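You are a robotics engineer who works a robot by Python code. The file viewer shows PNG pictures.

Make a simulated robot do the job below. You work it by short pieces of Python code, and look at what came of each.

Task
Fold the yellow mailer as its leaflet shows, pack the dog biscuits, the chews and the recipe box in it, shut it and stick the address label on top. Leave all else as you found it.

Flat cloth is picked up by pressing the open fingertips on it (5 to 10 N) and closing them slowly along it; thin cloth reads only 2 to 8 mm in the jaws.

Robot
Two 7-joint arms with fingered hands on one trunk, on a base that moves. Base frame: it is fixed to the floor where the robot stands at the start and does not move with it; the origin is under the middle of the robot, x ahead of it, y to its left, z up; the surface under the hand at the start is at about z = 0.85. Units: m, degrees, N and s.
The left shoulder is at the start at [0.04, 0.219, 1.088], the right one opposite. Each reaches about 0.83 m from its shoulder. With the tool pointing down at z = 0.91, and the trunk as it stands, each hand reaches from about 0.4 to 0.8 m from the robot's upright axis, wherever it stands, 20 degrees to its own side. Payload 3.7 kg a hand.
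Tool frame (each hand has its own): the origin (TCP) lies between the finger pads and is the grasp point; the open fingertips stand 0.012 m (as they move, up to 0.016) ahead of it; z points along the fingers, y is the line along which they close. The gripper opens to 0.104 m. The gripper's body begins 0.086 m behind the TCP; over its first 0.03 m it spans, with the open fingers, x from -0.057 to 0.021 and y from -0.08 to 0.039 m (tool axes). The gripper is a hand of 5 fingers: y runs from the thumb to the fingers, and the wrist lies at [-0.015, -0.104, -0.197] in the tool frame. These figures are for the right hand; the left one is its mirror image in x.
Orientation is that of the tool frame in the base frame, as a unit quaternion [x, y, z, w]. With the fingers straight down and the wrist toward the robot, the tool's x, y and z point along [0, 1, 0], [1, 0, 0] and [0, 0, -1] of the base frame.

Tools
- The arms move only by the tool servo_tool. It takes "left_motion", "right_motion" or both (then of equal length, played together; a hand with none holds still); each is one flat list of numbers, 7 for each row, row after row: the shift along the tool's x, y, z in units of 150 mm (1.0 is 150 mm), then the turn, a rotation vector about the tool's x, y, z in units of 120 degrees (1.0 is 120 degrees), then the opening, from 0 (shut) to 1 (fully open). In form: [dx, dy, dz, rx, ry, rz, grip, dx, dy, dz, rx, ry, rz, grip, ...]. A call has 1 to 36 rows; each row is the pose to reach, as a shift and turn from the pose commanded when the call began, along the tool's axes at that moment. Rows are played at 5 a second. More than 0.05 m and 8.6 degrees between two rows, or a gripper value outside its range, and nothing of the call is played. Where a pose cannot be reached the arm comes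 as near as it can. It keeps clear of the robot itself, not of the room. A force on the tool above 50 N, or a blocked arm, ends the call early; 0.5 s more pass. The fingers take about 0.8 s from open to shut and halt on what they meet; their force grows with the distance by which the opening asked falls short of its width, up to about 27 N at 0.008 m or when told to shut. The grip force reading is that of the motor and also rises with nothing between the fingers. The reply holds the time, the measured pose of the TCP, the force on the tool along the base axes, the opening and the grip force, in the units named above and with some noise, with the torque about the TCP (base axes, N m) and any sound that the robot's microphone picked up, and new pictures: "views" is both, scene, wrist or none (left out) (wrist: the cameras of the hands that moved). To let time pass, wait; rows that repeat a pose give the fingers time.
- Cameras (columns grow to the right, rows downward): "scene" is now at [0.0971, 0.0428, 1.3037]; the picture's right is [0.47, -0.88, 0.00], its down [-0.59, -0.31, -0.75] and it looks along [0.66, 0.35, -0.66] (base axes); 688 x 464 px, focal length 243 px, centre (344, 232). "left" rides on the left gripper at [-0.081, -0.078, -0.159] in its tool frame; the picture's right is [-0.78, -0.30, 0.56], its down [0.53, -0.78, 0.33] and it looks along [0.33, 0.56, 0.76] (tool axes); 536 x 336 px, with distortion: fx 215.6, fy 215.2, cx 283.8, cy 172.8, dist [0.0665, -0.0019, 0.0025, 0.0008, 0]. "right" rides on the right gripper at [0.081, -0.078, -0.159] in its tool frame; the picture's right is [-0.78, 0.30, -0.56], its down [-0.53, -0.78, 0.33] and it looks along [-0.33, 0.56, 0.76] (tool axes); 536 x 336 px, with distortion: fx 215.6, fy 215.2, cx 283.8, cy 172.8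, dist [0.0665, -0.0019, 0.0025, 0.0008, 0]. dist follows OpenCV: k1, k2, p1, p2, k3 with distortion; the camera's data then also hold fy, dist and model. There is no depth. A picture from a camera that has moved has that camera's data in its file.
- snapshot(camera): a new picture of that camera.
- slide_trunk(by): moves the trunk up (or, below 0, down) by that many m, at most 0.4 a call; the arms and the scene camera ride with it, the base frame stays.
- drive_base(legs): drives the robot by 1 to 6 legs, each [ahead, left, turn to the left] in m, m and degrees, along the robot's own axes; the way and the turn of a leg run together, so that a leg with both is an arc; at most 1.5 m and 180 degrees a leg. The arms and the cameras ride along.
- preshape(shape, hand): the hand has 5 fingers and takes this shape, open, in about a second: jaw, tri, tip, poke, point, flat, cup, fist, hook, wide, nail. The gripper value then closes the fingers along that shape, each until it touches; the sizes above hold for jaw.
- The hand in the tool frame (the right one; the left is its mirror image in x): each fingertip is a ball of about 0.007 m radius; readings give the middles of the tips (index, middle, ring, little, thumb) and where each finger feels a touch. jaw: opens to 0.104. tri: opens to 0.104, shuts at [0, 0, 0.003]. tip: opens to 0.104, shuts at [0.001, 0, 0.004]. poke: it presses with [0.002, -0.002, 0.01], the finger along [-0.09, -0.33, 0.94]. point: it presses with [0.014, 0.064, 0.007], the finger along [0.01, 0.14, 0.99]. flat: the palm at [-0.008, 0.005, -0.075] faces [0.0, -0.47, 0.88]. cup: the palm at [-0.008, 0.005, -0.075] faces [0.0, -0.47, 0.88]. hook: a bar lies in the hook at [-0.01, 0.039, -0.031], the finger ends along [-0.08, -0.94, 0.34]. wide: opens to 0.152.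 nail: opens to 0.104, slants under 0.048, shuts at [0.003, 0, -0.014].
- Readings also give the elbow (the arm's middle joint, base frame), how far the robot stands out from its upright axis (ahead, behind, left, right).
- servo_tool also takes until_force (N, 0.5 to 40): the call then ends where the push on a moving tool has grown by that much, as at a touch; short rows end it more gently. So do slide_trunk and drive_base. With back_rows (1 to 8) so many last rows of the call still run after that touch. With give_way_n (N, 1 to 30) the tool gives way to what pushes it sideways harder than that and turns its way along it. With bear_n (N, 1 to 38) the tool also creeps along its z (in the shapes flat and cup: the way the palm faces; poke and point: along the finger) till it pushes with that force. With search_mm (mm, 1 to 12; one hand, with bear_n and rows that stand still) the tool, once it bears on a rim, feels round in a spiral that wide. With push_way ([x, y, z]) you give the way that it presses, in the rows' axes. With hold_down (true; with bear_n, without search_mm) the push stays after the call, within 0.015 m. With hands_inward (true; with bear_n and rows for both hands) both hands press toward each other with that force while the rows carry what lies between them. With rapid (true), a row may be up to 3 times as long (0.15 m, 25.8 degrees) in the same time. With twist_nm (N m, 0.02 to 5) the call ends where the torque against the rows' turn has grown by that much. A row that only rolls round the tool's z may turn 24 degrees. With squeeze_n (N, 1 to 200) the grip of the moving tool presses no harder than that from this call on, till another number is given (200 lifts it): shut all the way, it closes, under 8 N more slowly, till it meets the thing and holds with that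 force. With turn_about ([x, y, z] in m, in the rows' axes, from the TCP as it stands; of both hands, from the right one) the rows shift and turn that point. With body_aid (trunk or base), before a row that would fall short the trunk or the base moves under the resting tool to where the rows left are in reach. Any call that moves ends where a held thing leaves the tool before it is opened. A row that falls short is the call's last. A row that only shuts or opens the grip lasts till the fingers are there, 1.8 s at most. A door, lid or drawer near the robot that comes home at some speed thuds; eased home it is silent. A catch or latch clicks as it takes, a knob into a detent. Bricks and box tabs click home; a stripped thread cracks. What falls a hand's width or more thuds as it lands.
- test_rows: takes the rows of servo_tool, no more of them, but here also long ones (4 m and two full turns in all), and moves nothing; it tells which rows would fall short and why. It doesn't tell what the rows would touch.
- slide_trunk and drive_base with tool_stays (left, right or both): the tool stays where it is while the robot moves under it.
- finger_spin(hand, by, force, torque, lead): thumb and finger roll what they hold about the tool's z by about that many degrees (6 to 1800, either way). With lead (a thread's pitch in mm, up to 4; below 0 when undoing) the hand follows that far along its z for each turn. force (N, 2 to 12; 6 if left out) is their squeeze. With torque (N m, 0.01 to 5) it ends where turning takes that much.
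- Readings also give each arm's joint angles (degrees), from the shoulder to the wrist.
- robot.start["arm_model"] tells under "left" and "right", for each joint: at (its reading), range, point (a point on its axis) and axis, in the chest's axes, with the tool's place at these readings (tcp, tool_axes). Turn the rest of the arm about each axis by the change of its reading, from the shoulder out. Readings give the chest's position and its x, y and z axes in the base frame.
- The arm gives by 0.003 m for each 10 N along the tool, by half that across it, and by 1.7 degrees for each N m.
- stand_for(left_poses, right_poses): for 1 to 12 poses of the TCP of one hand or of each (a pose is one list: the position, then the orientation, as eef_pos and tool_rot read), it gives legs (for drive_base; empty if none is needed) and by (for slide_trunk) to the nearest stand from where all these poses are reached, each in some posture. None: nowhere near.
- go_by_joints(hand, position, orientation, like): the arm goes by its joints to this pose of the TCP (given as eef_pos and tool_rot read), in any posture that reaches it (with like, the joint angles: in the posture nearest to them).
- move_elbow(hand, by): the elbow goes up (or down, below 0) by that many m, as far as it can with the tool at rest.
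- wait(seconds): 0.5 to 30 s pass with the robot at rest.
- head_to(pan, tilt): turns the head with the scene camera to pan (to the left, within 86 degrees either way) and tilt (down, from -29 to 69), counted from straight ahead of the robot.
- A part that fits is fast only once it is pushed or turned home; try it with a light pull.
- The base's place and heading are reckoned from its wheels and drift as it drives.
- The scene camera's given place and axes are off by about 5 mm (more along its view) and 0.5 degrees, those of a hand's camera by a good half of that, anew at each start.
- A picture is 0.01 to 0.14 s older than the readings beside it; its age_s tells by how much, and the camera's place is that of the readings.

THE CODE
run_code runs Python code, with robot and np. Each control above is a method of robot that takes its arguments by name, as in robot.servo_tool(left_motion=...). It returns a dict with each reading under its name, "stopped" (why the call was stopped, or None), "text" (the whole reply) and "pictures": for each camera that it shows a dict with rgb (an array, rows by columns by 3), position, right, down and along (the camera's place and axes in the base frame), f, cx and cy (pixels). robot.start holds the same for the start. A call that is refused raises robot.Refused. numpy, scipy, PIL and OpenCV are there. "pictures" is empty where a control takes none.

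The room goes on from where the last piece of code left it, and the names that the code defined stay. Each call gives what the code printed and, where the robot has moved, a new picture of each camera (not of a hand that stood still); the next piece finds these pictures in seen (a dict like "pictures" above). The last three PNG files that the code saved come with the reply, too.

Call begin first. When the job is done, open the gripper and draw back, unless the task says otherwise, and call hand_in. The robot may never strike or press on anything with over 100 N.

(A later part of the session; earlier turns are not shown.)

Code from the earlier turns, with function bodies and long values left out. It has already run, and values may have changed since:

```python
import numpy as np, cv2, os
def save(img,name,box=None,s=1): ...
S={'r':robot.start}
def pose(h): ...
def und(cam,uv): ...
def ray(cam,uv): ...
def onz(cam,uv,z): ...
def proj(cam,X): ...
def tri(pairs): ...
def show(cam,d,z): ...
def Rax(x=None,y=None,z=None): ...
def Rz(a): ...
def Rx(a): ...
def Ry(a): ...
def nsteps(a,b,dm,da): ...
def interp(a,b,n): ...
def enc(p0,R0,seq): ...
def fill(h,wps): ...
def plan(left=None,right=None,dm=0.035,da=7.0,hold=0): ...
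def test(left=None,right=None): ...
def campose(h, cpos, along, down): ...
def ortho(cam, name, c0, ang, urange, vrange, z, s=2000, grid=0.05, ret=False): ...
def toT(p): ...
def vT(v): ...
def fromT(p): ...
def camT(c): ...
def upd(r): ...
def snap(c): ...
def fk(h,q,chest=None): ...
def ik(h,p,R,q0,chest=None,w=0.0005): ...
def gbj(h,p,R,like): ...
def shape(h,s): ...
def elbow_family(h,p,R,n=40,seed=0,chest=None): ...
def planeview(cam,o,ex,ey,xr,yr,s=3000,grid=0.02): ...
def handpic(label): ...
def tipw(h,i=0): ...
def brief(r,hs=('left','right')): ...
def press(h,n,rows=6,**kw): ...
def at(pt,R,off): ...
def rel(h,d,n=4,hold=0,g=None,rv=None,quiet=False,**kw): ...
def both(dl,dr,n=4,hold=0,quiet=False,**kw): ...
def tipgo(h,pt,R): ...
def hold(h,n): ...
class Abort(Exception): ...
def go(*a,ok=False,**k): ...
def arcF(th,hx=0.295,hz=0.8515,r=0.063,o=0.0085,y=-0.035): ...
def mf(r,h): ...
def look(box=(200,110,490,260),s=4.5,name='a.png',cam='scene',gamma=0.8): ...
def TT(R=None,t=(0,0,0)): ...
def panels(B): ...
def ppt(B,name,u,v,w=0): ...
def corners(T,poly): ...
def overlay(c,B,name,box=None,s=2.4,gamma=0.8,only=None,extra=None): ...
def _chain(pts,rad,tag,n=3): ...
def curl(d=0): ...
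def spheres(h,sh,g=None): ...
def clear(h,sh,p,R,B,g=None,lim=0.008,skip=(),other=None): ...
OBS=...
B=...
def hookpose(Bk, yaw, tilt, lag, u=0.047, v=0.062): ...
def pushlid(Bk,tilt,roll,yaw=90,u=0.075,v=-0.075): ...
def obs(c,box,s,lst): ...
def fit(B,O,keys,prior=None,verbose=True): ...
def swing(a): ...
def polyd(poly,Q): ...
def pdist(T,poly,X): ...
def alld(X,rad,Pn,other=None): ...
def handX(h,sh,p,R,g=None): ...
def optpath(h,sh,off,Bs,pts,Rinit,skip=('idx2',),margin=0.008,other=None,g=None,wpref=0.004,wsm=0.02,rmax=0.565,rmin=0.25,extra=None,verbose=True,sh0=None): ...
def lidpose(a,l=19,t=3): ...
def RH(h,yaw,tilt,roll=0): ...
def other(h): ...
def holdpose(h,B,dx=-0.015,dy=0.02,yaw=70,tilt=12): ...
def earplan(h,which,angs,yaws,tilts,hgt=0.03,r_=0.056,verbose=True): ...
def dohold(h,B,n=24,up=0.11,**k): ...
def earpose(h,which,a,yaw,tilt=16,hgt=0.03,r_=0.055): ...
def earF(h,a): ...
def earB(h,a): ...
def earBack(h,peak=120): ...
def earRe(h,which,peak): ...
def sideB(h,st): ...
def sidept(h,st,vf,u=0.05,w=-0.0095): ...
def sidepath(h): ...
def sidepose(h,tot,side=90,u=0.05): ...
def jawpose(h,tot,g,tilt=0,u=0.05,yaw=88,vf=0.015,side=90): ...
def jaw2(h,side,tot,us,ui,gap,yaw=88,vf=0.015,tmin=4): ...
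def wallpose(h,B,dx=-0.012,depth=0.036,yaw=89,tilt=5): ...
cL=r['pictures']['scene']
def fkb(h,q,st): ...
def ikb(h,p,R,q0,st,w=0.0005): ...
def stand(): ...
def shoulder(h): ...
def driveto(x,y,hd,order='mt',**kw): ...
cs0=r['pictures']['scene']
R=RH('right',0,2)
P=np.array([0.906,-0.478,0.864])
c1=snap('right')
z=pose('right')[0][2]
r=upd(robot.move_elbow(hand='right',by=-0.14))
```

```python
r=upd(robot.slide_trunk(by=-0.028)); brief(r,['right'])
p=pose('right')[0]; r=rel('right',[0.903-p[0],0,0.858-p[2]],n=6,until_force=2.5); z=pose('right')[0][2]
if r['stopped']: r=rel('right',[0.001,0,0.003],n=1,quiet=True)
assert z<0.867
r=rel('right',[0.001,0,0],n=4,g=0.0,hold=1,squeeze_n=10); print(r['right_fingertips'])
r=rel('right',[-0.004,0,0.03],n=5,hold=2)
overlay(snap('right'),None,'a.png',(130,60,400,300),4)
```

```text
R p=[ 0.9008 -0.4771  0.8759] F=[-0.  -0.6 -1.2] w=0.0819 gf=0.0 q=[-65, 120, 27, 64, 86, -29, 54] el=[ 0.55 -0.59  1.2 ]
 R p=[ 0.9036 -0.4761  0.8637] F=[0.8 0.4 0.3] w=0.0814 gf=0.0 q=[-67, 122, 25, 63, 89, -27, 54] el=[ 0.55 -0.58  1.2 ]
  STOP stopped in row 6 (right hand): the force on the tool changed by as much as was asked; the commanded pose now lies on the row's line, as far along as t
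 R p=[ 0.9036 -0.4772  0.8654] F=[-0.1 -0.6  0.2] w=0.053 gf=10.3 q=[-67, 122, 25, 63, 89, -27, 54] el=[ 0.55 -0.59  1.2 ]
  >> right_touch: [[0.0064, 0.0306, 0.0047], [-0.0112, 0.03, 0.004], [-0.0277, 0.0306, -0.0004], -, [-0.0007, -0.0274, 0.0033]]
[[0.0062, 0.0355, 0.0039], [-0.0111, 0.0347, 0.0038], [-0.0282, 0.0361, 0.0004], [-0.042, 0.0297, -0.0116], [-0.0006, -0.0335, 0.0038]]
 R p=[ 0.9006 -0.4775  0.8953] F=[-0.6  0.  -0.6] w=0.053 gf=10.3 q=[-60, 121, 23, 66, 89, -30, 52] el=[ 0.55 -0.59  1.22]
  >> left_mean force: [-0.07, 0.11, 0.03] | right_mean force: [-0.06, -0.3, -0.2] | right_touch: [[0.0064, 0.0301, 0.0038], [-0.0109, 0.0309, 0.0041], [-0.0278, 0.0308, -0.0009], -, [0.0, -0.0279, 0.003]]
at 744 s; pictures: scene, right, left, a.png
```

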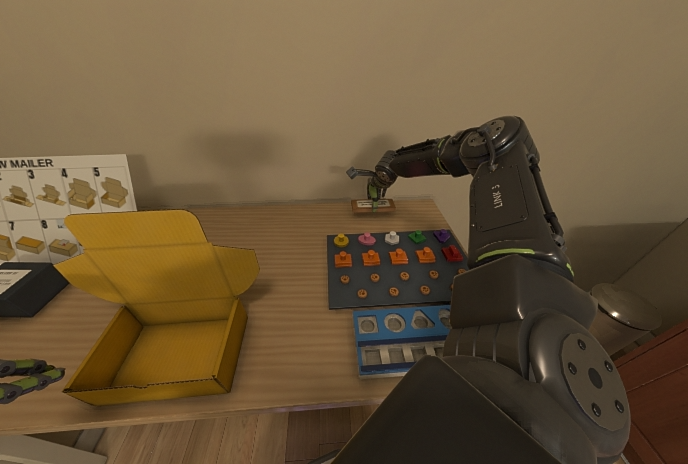

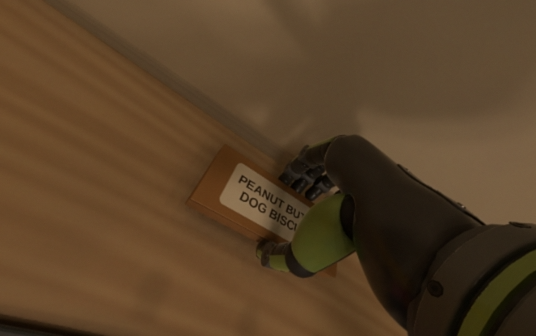

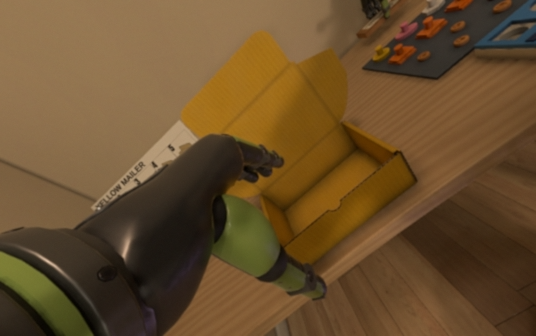

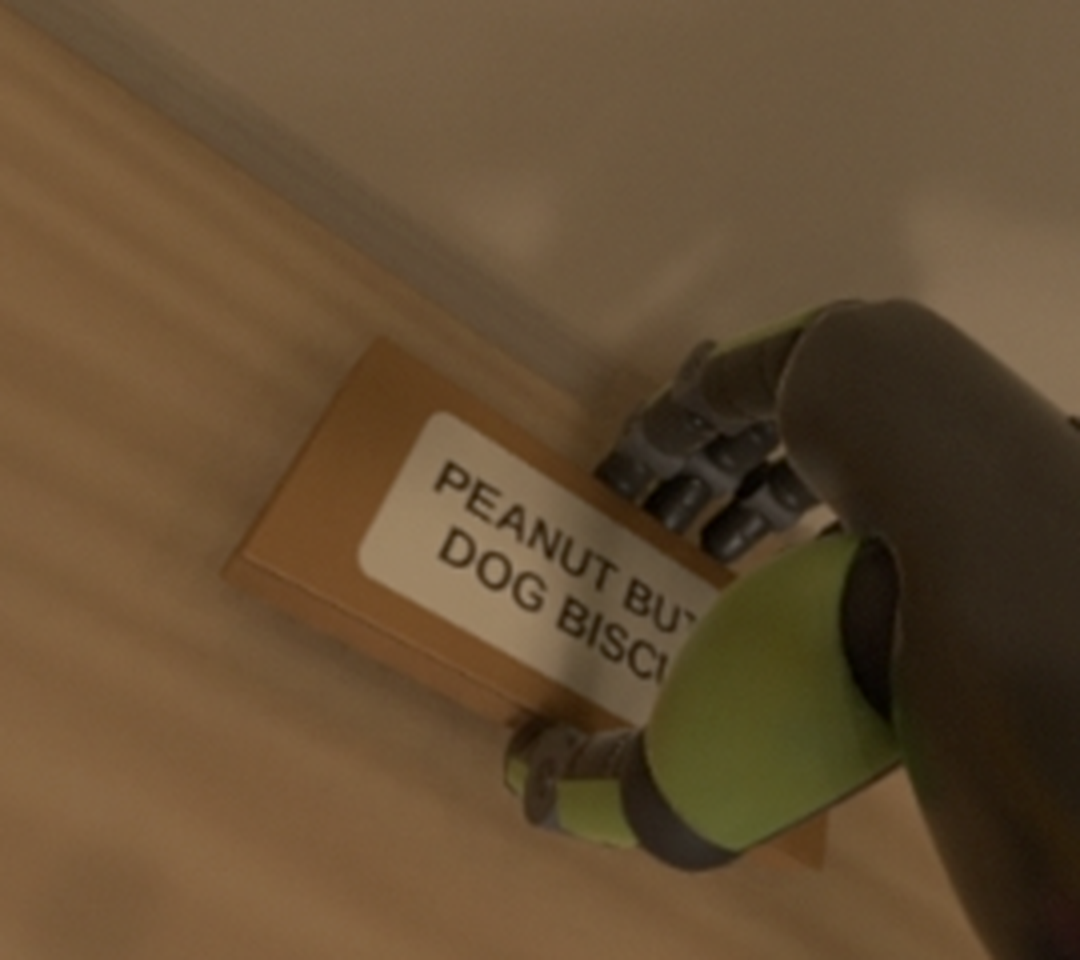

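```python
p,R=pose('right')
r=go(right=[(p+[-0.03,0,0.07],R),([0.76,-0.46,1.0],RH('right',15,2)),([0.63,-0.35,1.0],RH('right',38,2))],dm=0.02,da=4)
r=upd(robot.head_to(pan=0,tilt=48))
r=driveto(-0.09,-0.33,0,'mt')
r=driveto(-0.09,0.0,0,'m')
c=look((220,80,490,270),4.5,'a.png'); overlay(c,B,'a.png',(220,80,490,270),4.5)
```

```text
R p=[ 0.6305 -0.3521  0.9986] F=[-0.3 -0.4 -0.9] w=0.0527 gf=9.9 q=[-1, 100, 5, 129, 72, -57, 48] el=[ 0.46 -0.71  1.21]
  >> right_touch: [[0.0062, 0.0296, 0.0034], [-0.0119, 0.0305, 0.0041], [-0.0284, 0.0309, -0.0009], -, [-0.0001, -0.0281, 0.0027]]
 L p=[ 0.2669 -0.1658  1.0488] F=[ 0.3 -0.9 -0.7] w=0.0981 gf=0.0 q=[38, 81, -22, 142, 91, -49, 9] el=[0.   0.2  1.12]
 R p=[ 0.3263 -0.6812  0.9996] F=[ 0.4  0.6 -0.8] w=0.0519 gf=9.9 q=[-1, 100, 5, 129, 72, -57, 48] el=[-0.03 -0.86  1.21]
  >> right_touch: [[0.006, 0.0304, 0.0043], [-0.0115, 0.0301, 0.0039], [-0.0272, 0.0303, 0.0004], -, [0.001, -0.0279, 0.0031]]
stand [-0.088 -0.331  0.1    1.15 ]
 L p=[0.267  0.1677 1.0478] F=[-0.1 -0.1 -0.2] w=0.0981 gf=0.1 q=[38, 81, -22, 142, 91, -49, 9] el=[0.   0.53 1.12]
 R p=[ 0.3253 -0.3465  1.0002] F=[ 0.6  0.4 -1.6] w=0.0519 gf=10.2 q=[-1, 100, 5, 129, 72, -57, 48] el=[-0.03 -0.53  1.21]
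  >> right_touch: [[0.0061, 0.0309, 0.0041], [-0.0119, 0.0303, 0.0042], [-0.0272, 0.0296, 0.0006], -, [0.0008, -0.0284, 0.0028]]
stand [-0.09   0.001 -0.2    1.149]
at 756 s; pictures: scene, right, left, a.png
```

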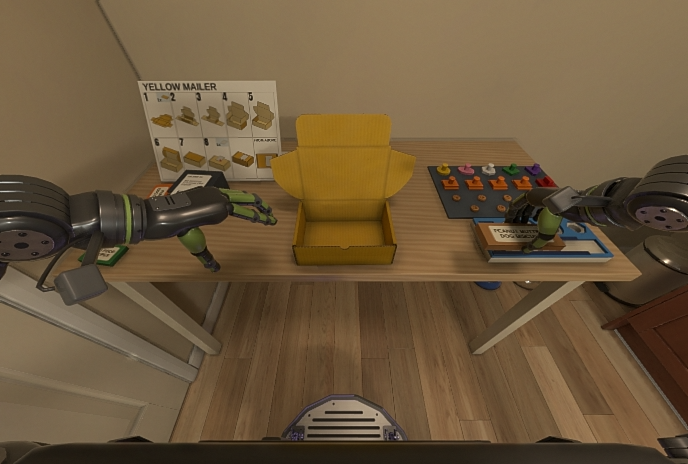

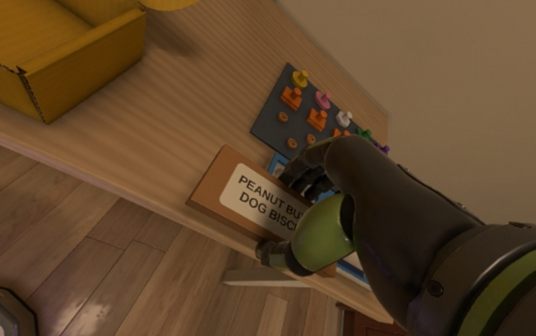

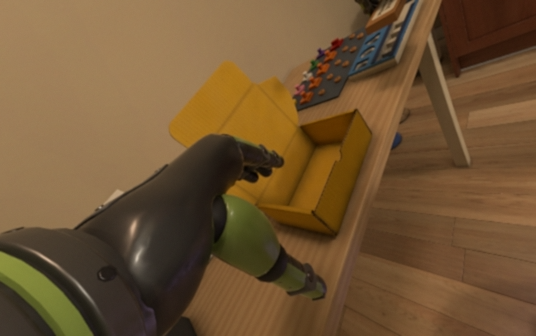

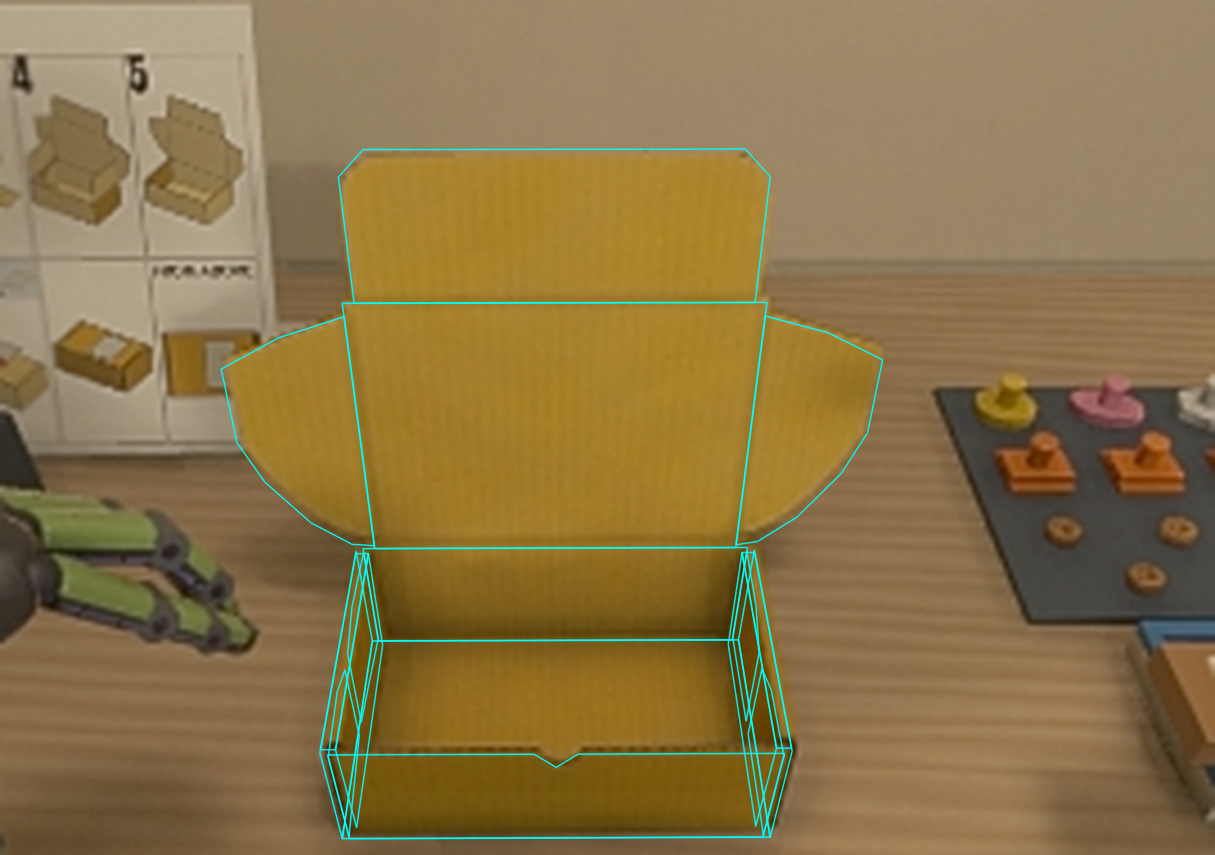

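```python
r=go(left=[([0.33,0.26,1.0],RH('left',12,12),1.0)],dm=0.02,da=5)
R=RH('right',0,2); P=np.array([0.435,0.002,0.869])
for z,g in ((0.98,0.52),(0.93,0.52),(0.869,0.52),(0.869,0.68),(0.90,0.68)):
    d=clear('right','jaw',np.r_[P[:2],z],R,B,g,lim=0.008,other=('left','jaw')+pose('left')+(1.0,)); print(z,g,d)
    assert all(k.endswith(('base','table')) or v>2 for k,v in d.items())
r=go(right=[([0.40,-0.12,1.0],R),(np.r_[P[:2],0.985],R)],dm=0.02,hold=1)
c=look((220,80,490,270),4.5,'a.png'); overlay(snap('right'),B,'c.png',None,2.2)
```

```text
L p=[0.33   0.2598 1.0002] F=[0.2 0.4 0.3] w=0.0981 gf=0.0 q=[37, 78, -27, 138, 58, -68, 46] el=[0.01 0.53 1.1 ]
  >> right_touch: [[0.0059, 0.0301, 0.0044], [-0.0112, 0.0302, 0.0044], [-0.027, 0.0302, -0.0001], -, [0.0015, -0.0281, 0.0024]]
0.98 0.52 {}
0.93 0.52 {}
0.869 0.52 {'idx2-base': 7, 'mid2-base': 6, 'thb2-base': 5}
0.869 0.68 {'idx2-base': 7, 'mid2-base': 6, 'thb2-base': 5}
0.9 0.68 {}
 R p=[ 0.408  -0.0882  0.9981] F=[ 0.1 -0.3 -0.1] w=0.0519 gf=10.1 q=[-66, 147, 70, 115, 65, -70, 88] el=[ 0.21 -0.38  1.26]
  >> right_touch: [[0.0054, 0.0299, 0.0034], [-0.0104, 0.0298, 0.0031], [-0.0288, 0.0303, 0.0007], -, [0.0003, -0.0274, 0.0027]] | right hand out of reach, approached as far as the arm can: row 15 (row 15: joint 1, 2 at its end (1 is at the shoulder); short by 0.007 m and 0.0 degrees)
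  off right [-0.027  -0.0902  0.0131] 0.3
Traceback (most recent call last):
  File "code132", line 7, in <module>
    r=go(right=[([0.40,-0.12,1.0],R),(np.r_[P[:2],0.985],R)],dm=0.02,hold=1)
  File "code32", line 9, in go
    raise Abort('move did not complete')
Abort: move did not complete
at 762 s; pictures: scene, right, left
```

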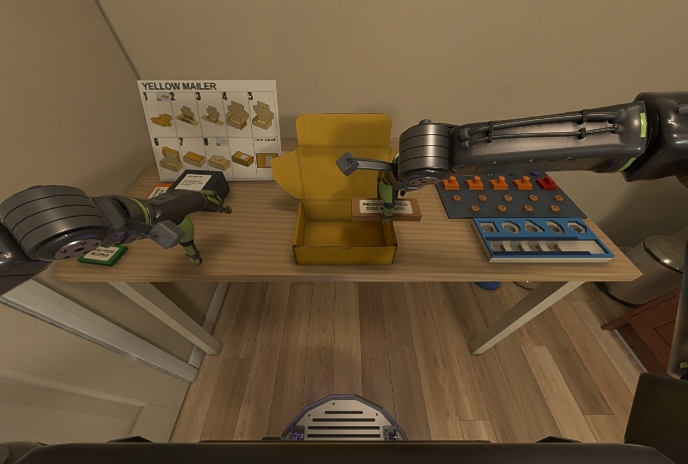

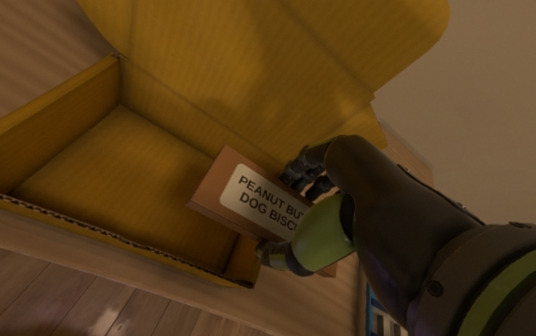

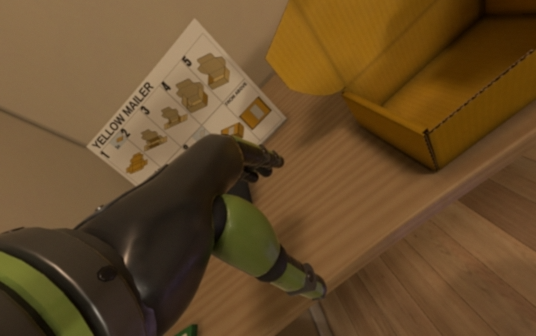

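```python
r=go(right=[([0.37,-0.22,1.0],R),([0.34,-0.33,1.0],RH('right',10,4))],dm=0.02)
r=upd(robot.move_elbow(hand='right',by=-0.2)); brief(r,['right'])
```

```text
R p=[ 0.3394 -0.3323  1.0003] F=[-0.7 -0.9 -0.5] w=0.0525 gf=9.6 q=[-34, 95, 41, 126, 75, -58, 34] el=[-0.02 -0.53  1.17]
  >> right_touch: [[0.0053, 0.03, 0.0043], [-0.0109, 0.03, 0.0036], [-0.0265, 0.0302, 0.0004], -, [-0.0002, -0.0279, 0.0027]]
 R p=[ 0.3403 -0.3325  1.0009] F=[-0.7 -0.7 -1.6] w=0.0523 gf=9.7 q=[-36, 94, 43, 126, 76, -58, 34] el=[-0.01 -0.53  1.17]
  >> right_touch: [[0.0061, 0.0302, 0.0041], [-0.0107, 0.0304, 0.003], [-0.0282, 0.0293, -0.0006], -, [0.0007, -0.0282, 0.003]] | right hand out of reach, approached as far as the arm can: row 1
at 766 s; pictures: scene, right
```

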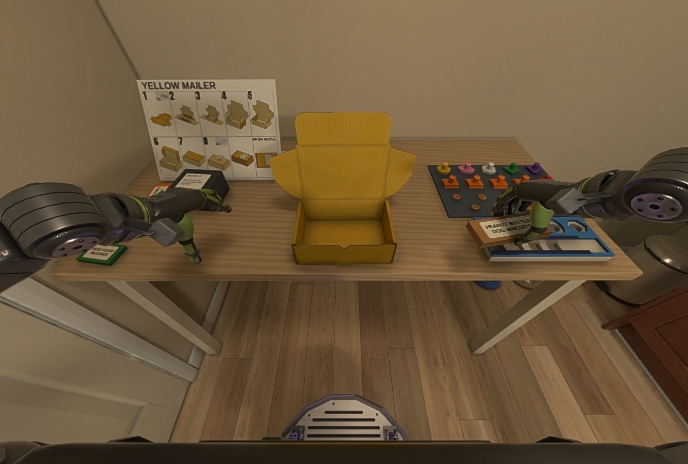

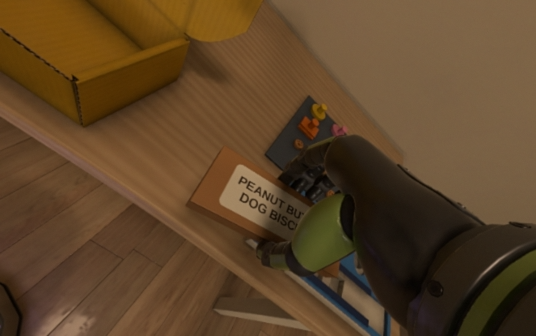

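```python
def jcheck(h,p,R,like,n=12):
    q0=np.array(S['r'][h+'_joint angles']); q1,e,ea,el=ik(h,p,R,like); P=[]; A=[]; E=[]
    for t in np.linspace(0,1,n):
        a,b,pts=fk(h,q0+(q1-q0)*t); P.append(a); A.append(np.degrees((b*R.inv()).magnitude())); E.append(pts[3])
    P=np.array(P); E=np.array(E); print('q1',q1,e,ea,el,'\n tcp lo',P.min(0).round(3),'hi',P.max(0).round(3),'maxrot',round(max(A)),'\n elbow lo',E.min(0).round(2),'hi',E.max(0).round(2)); return q1,P
p,R=np.array([0.35,-0.30,1.01]),RH('right',10,4)
q1,P=jcheck('right',p,R,[40,60,-25,130,55,-75,45])
assert np.abs(P-p).max()<0.06
r=gbj('right',p,R,q1)
```

```text
q1 [ 42.   69.9 -22.6 126.7  66.4 -81.9  33.6] 0.0 0.0 [ 0.043 -0.516  1.072] 
 tcp lo [ 0.33  -0.363  0.996] hi [ 0.35 -0.3   1.01] maxrot 7 
 elbow lo [-0.03 -0.54  1.07] hi [ 0.04 -0.52  1.17]
Traceback (most recent call last):
  File "code134", line 9, in <module>
    assert np.abs(P-p).max()<0.06
           ^^^^^^^^^^^^^^^^^^^^^^
AssertionError
at 766 s; pictures: none, as the robot has not moved
```

```python
r=gbj('right',p,R,q1)
R=RH('right',0,2); P=np.array([0.435,0.002,0.869])
r=go(right=[([0.40,-0.12,1.0],R),(np.r_[P[:2],0.985],R)],dm=0.02,hold=1)
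c=look((220,80,490,270),4.5,'a.png'); overlay(snap('right'),B,'c.png',None,2.2)
```

```text
R p=[ 0.35   -0.3006  1.0102] F=[ 0.1  0.1 -0.9] w=0.0527 gf=10.5 q=[41, 70, -21, 126, 66, -82, 33] el=[ 0.04 -0.51  1.07]
  >> right_touch: [[0.0049, 0.0297, 0.0036], [-0.0112, 0.0298, 0.0029], [-0.0271, 0.0296, -0.002], -, [0.0014, -0.0281, 0.0024]]
 R p=[0.435  0.0023 0.9859] F=[-0.4 -0.5 -0.5] w=0.0522 gf=9.7 q=[72, 13, -62, 100, 36, -103, 66] el=[ 0.25 -0.27  1.06]
  >> right_touch: [[0.0047, 0.03, 0.0038], [-0.0111, 0.0297, 0.0033], [-0.0265, 0.0303, -0.001], -, [-0.0001, -0.028, 0.0024]]
at 774 s; pictures: scene, right, a.png, c.png
```

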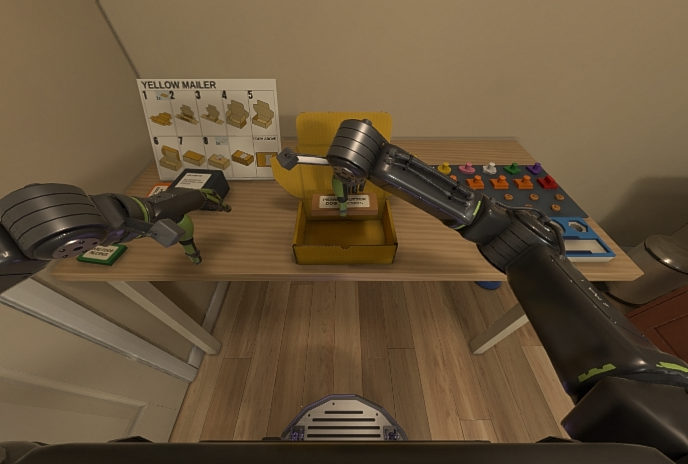

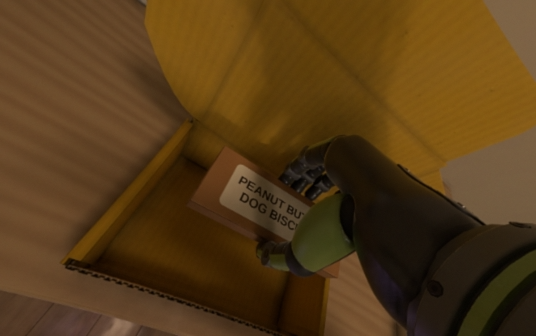

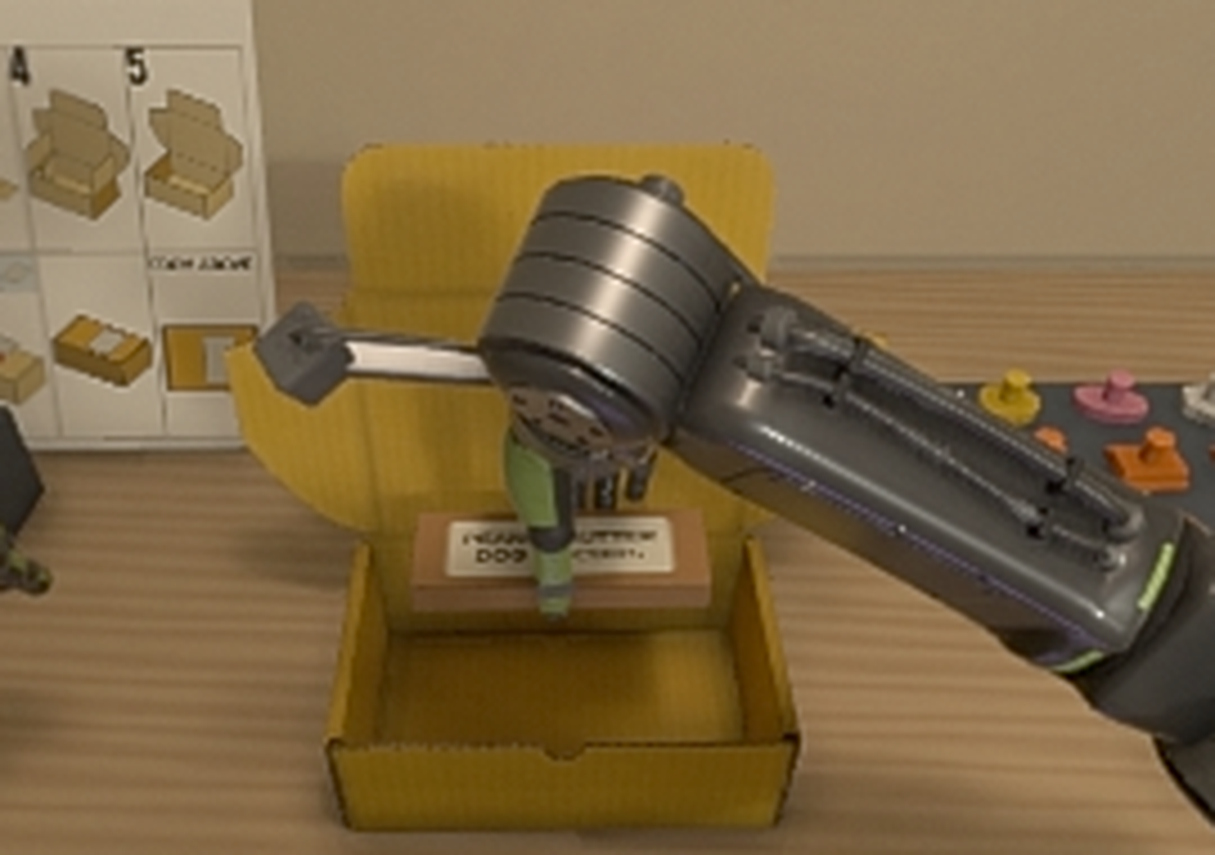

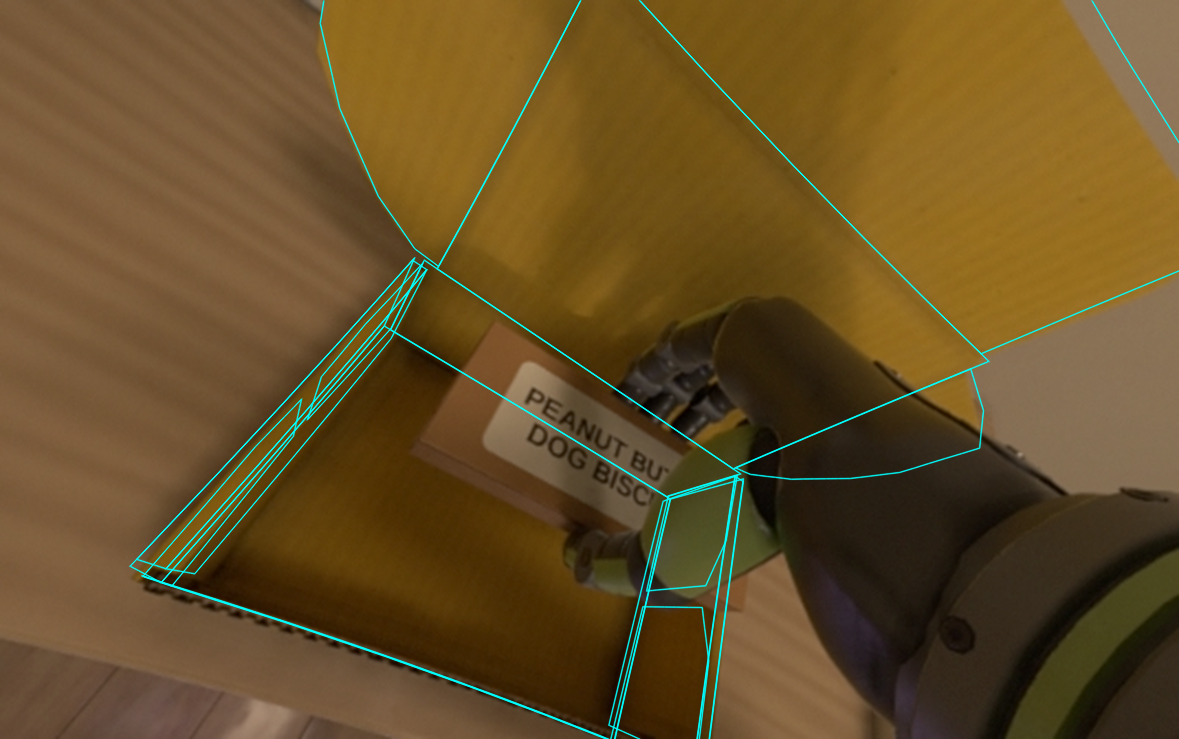

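```python
r=go(right=[(np.r_[0.434,0.002,0.885],R)],dm=0.015)
r=rel('right',[0,0,-0.022],n=9,until_force=2.0)
assert pose('right')[0][2]<0.873
r=rel('right',[0,0,0.001],n=4,g=0.68,hold=1,squeeze_n=200)
p,R=pose('right'); r=go(right=[(p+[0,0,0.12],R),([0.36,-0.20,1.01],RH('right',25,8))],dm=0.018)
c=look((220,80,490,270),4.5,'a.png')
```

```text
R p=[0.4343 0.0027 0.8841] F=[-0.1  0.  -1. ] w=0.0526 gf=10.8 q=[62, 15, -69, 99, 27, -93, 69] el=[ 0.23 -0.29  1.01]
  >> right_touch: [[0.0053, 0.0296, 0.0038], [-0.0114, 0.0299, 0.0037], [-0.0273, 0.031, -0.0004], -, [-0.0001, -0.0262, 0.0028]]
 R p=[0.4328 0.003  0.869 ] F=[ 0.4 -0.1  0.7] w=0.0529 gf=10.0 q=[61, 15, -70, 98, 25, -91, 69] el=[ 0.23 -0.28  1.  ]
  >> right_touch: [[0.0049, 0.03, 0.004], [-0.0117, 0.0307, 0.0038], [-0.0266, 0.0304, 0.0007], -, [0.0, -0.0273, 0.0033]]
  STOP stopped in row 8 (right hand): the force on the tool changed by as much as was asked; the commanded pose now lies on the row's line, as far along as t
 R p=[0.4352 0.003  0.869 ] F=[-0.4 -0.2  0.2] w=0.0732 gf=0.1 q=[61, 15, -70, 98, 26, -91, 69] el=[ 0.23 -0.29  1.  ]
 R p=[ 0.3563 -0.1999  1.0113] F=[-1.   0.8  0.1] w=0.0731 gf=0.2 q=[56, 61, -40, 129, 64, -78, 33] el=[ 0.1  -0.49  1.07]
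  off right [-0.0037  0.0001  0.0013] 0.5
at 784 s; pictures: scene, right, a.png
```

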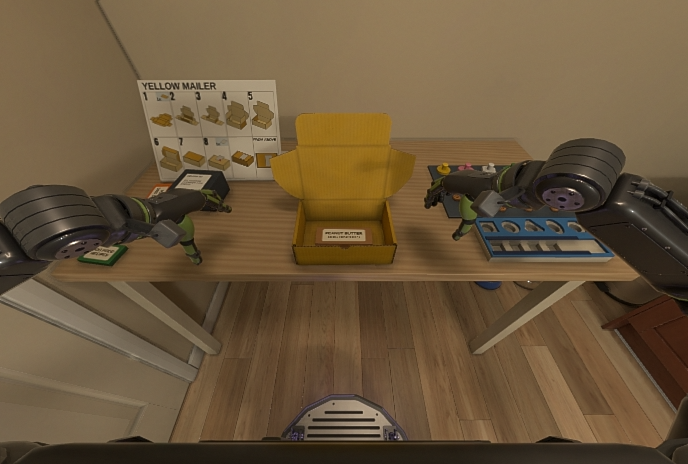

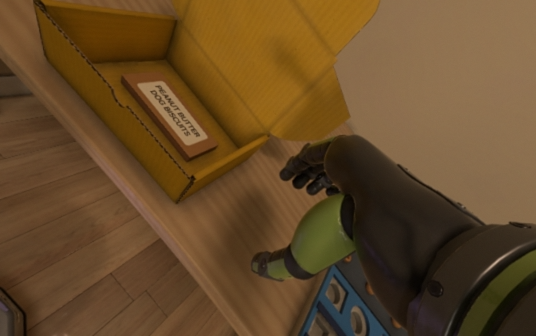

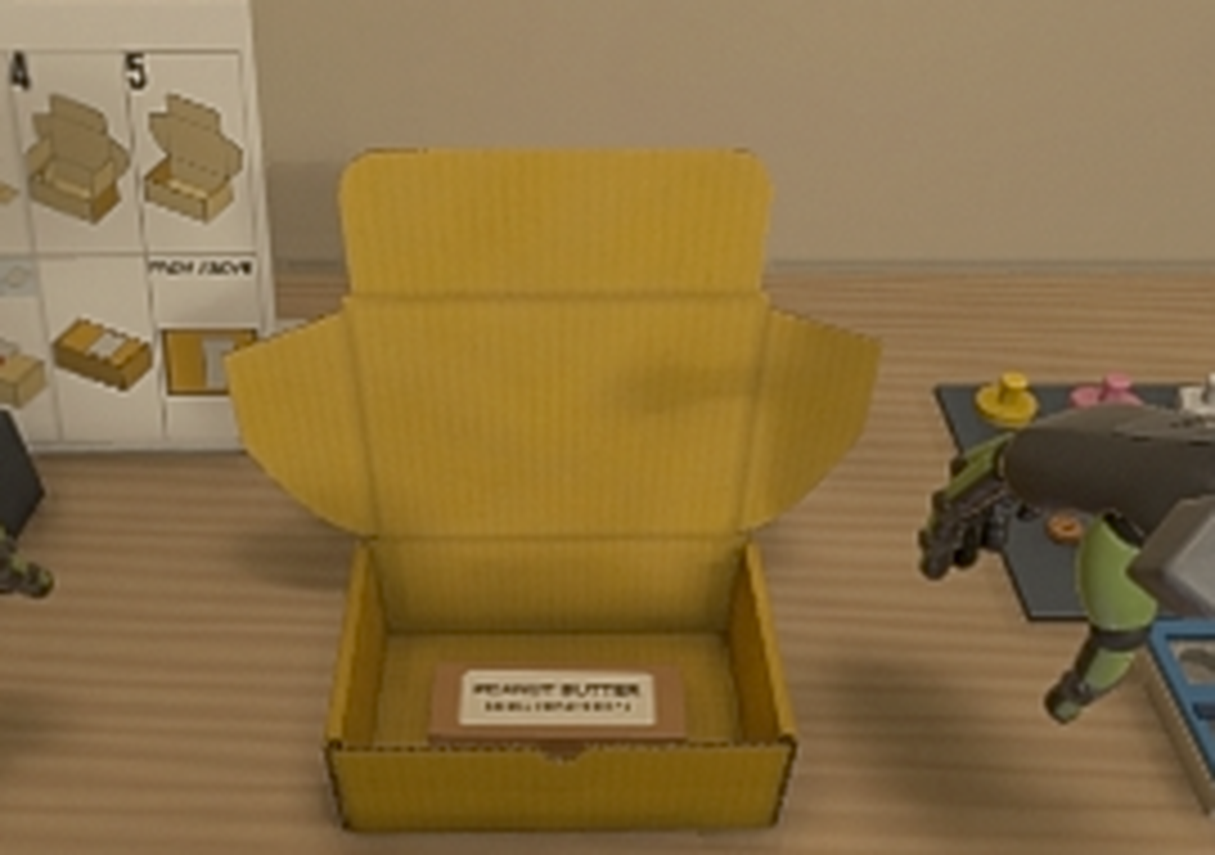

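```python
h='left'; q=S['r']['left_joint angles']; st=stand()
path=[([0.36,0.33,1.0],RH(h,-15,8)),([0.39,0.43,1.0],RH(h,-50,4)),([0.41,0.52,1.0],RH(h,-90,2))]
for p,R in path:
    o=ikb(h,np.array(p),R,q,st); q=o[0]; print(p,o)
for z in (1.0,0.864): print(ikb(h,np.array([0.598,0.594,z]),RH(h,-94,2),q,(0.08,0.05,0,1.15)))
r=test(left=path)
# leaflet lean
print(tri([(cL,(492,158)),(c,(275,80))]),tri([(cL,(381,134)),(c,(138,80))]))
```

```text
[0.36, 0.33, 1.0] ([44, 71, -31, 130, 49, -89, 60], 0.0, 0.0, array([0.04, 0.51, 1.08]), 0.296)
[0.39, 0.43, 1.0] ([52, 64, -34, 111, 39, -107, 72], 0.0, 0.0, array([0.08, 0.5 , 1.07]), 0.378)
[0.41, 0.52, 1.0] ([79, 61, -66, 82, 43, -113, 96], 0.0, 0.0, array([0.12, 0.49, 1.13]), 0.486)
([81, 57, -67, 71, 40, -110, 94], 0.0, 0.0, array([0.31, 0.52, 1.13]), 0.52)
([67, 56, -69, 69, 40, -96, 104], 0.0, 0.0, array([0.3 , 0.52, 1.08]), 0.526)
every row is in reach
left fingertips at the last pose, as now bent (base frame): [[0.427, 0.536, 0.999], [0.41, 0.533, 0.998], [0.394, 0.531, 1.002], [0.379, 0.524, 1.021], [0.443, 0.419, 0.996]]
(array([1.0417, 0.2531, 1.0568]), [0.003, 0.003]) (array([1.0342, 0.7558, 1.0598]), [0.0028, 0.0028])
at 784 s; pictures: scene
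```

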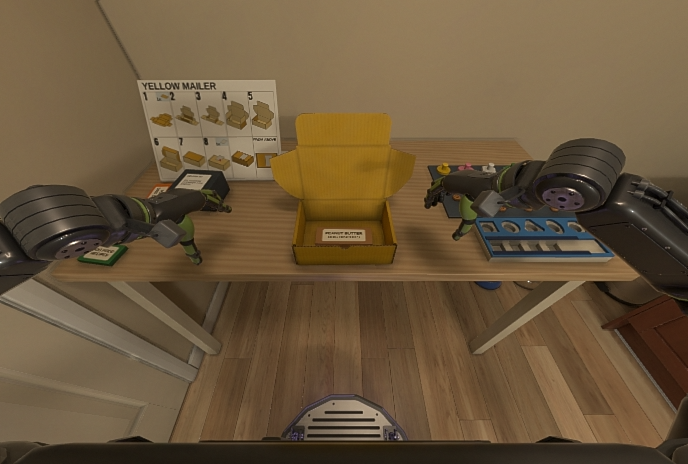

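```python
print(tri([(cs0,(132,162)),(c,(275,80))]))
r=go(right=[([0.30,-0.34,1.0],RH('right',25,28),0.7)],dm=0.025)
path=[([0.36,0.33,0.99],RH(h,-15,10),0.75),([0.39,0.43,0.985],RH(h,-50,9),0.75),([0.41,0.52,0.985],RH(h,-90,8),0.75)]
r=go(left=path,dm=0.02,da=5,hold=1)
r=upd(robot.head_to(pan=35,tilt=38))
c1=snap('left'); overlay(c1,None,'a.png',None,2.2)
```

```text
(array([0.8727, 0.211 , 1.1097]), [0.0012, 0.0012])
 R p=[ 0.3029 -0.34    0.9996] F=[-0.1 -0.3  0.5] w=0.0749 gf=0.0 q=[20, 122, -47, 132, 75, 12, 22] el=[-0.09 -0.49  1.3 ]
 L p=[0.4119 0.5197 0.9853] F=[-0.2  0.9  0. ] w=0.0794 gf=0.1 q=[74, 60, -62, 86, 35, -116, 98] el=[0.13 0.48 1.11]
at 794 s; pictures: scene, right, left, a.png
```

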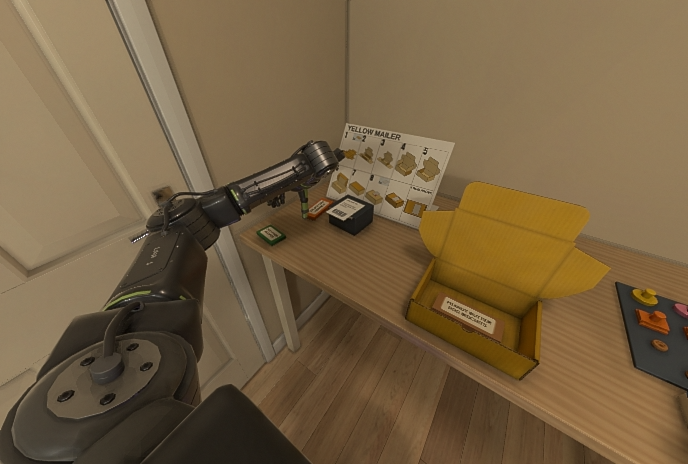

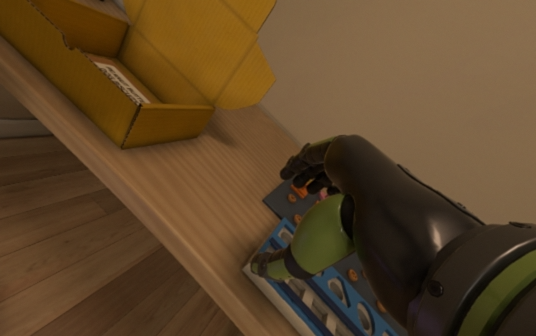

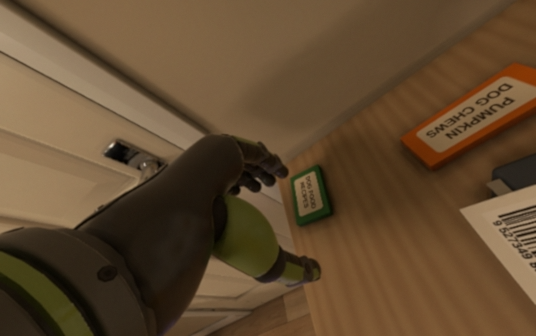

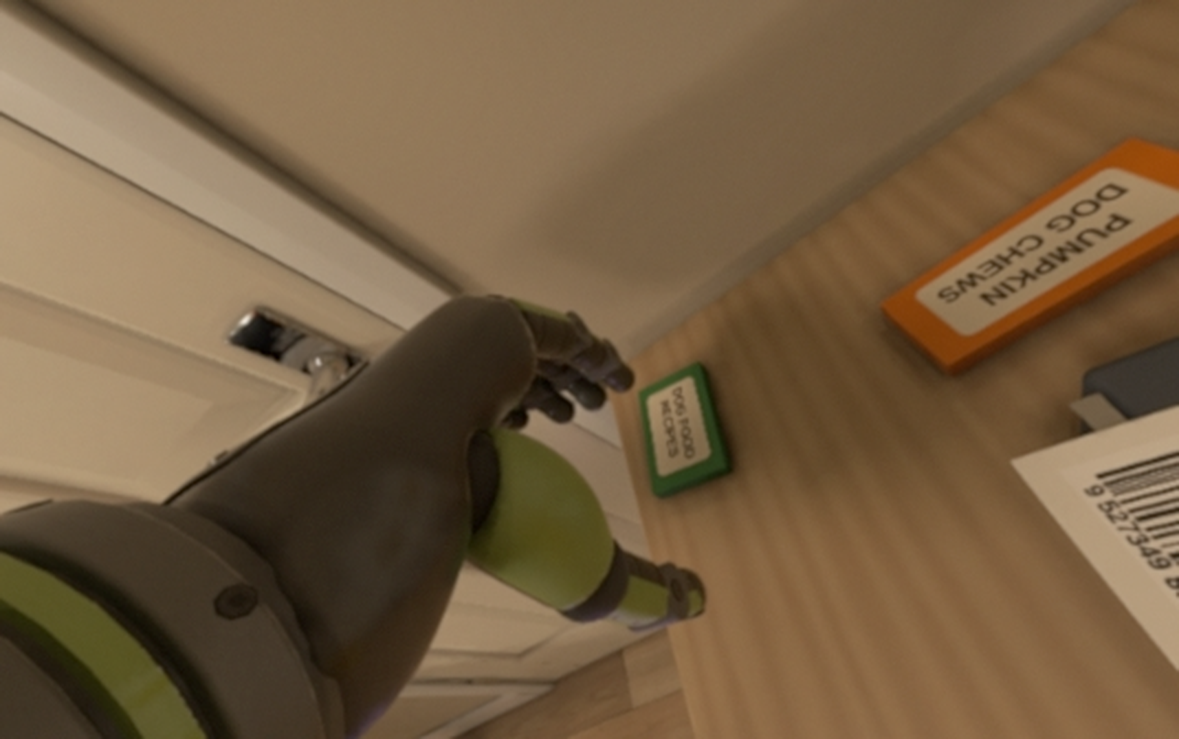

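```python
cs=r['pictures']['scene']
ortho(c1,'a.png',(0,0),0,(0.30,0.72),(0.42,0.76),0.866,s=2600,grid=0.02)
ortho(cs,'b.png',(0,0),0,(0.30,0.72),(0.34,0.76),0.866,s=2400,grid=0.02)
print(onz(c1,np.array([[640,355],[900,185],[1120,20]])/2.2,0.85).round(3))
```

```text
[[0.374 0.708 0.85 ]
 [0.598 0.697 0.85 ]
 [0.726 0.706 0.85 ]]
at 794 s; pictures: a.png, b.png
```

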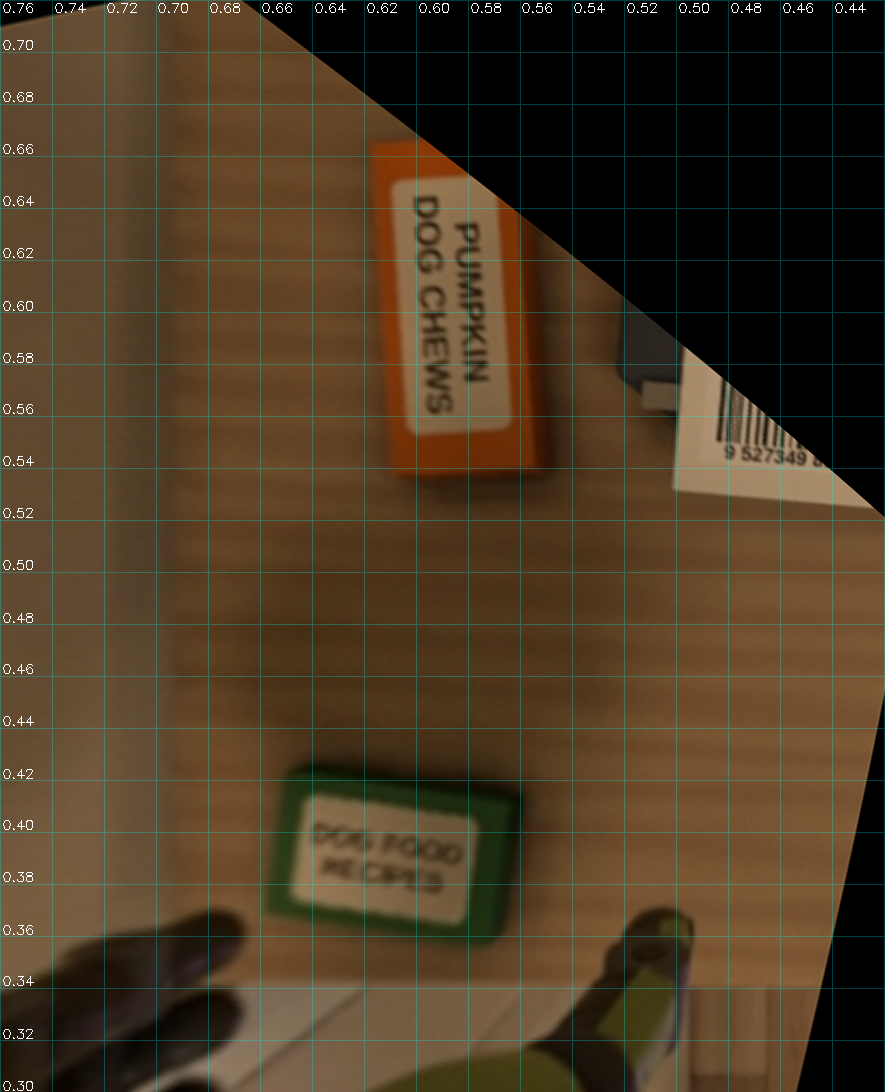

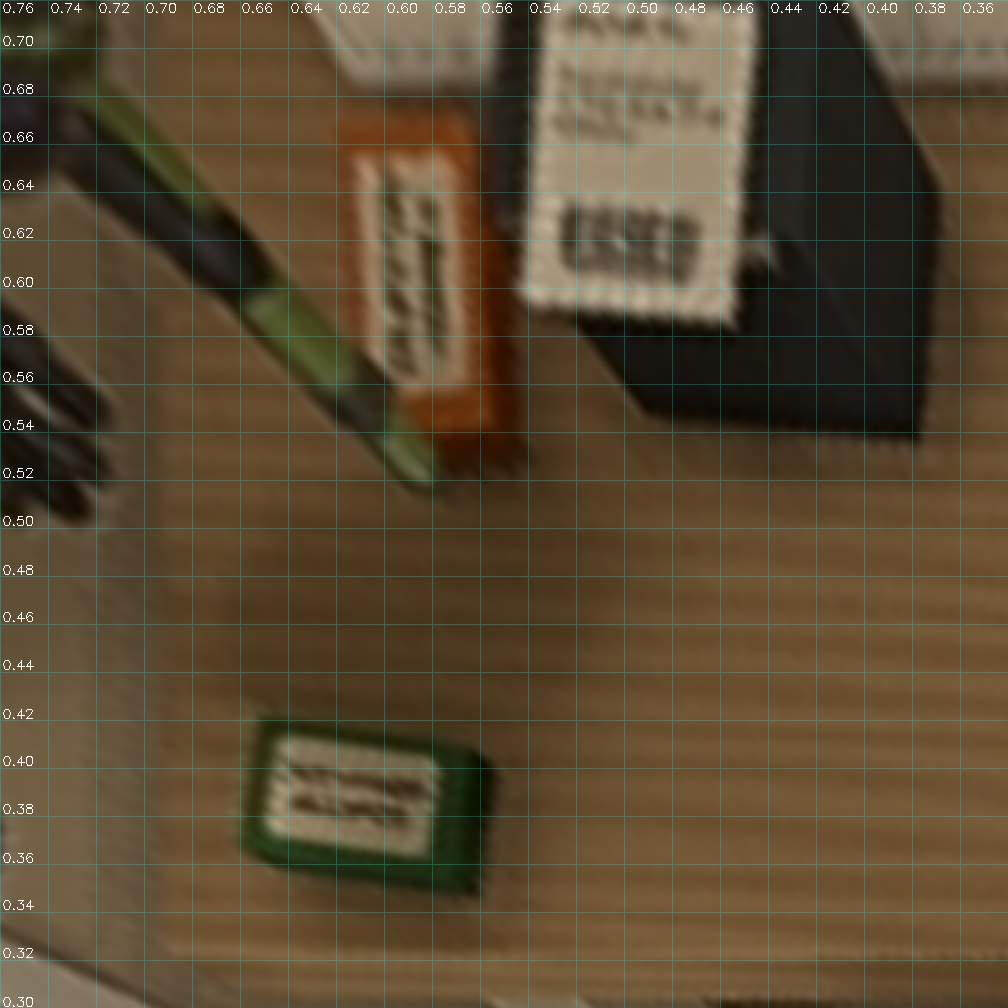

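```python
OBS['disp']=((0.525,0.37,0.85),(0.67,0.502,0.93)); OBS['wallL']=((-1,0.708,0),(1.2,0.8,2))
r=driveto(0.08,0.045,0,'m')
R=RH('left',-93.7,2); P=np.array([0.600,0.586,0.865])
OBS0=dict(OBS); OBS['leaf']=((0.70,0.205,0.85),(0.9,0.65,0.90)); OBS['leaf2']=((0.73,0.205,0.9),(0.9,0.65,1.0)); OBS['leaf3']=((0.79,0.205,1.0),(0.9,0.65,1.12))
for z in (0.95,0.9,0.865): print(clear('left','jaw',np.r_[P[:2],z],R,B,0.74,lim=0.015))
r=go(left=[(np.r_[P[:2],0.96],R,0.74),(np.r_[P[:2],0.897],R,0.74)],dm=0.015,hold=1); print(r['left_fingertips'])
c1=snap('left'); overlay(c1,None,'a.png',(180,60,480,330),3.6,extra=[tipw('left',i)*[1,1,0]+[0,0,0.867] for i in range(5)])
```

```text
L p=[0.5815 0.5643 0.9839] F=[0.5 0.9 1.3] w=0.0794 gf=0.1 q=[74, 60, -62, 86, 35, -116, 98] el=[0.29 0.53 1.11]
 R p=[ 0.4737 -0.2957  0.9994] F=[-0.6 -0.6 -0.1] w=0.0749 gf=0.0 q=[20, 121, -47, 132, 75, 12, 22] el=[ 0.08 -0.45  1.29]
stand [ 0.086  0.045 -0.2    1.147]
{}
{}
{'idx2-table': 6, 'mid2-table': 6, 'rng2-table': 10, 'thb2-table': 4}
 L p=[0.5978 0.586  0.9   ] F=[ 0.2 -0.6  1.2] w=0.0791 gf=0.2 q=[65, 57, -61, 74, 36, -103, 100] el=[0.3  0.52 1.08]
  off left [-0.0022 -0.      0.003 ] 0.4
[[-0.0055, 0.0467, 0.0039], [0.0106, 0.0457, 0.004], [0.0266, 0.0458, 0.0002], [0.0425, 0.0476, -0.0141], [-0.0005, -0.0457, 0.0032]]
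at 798 s; pictures: scene, right, left, a.png
```

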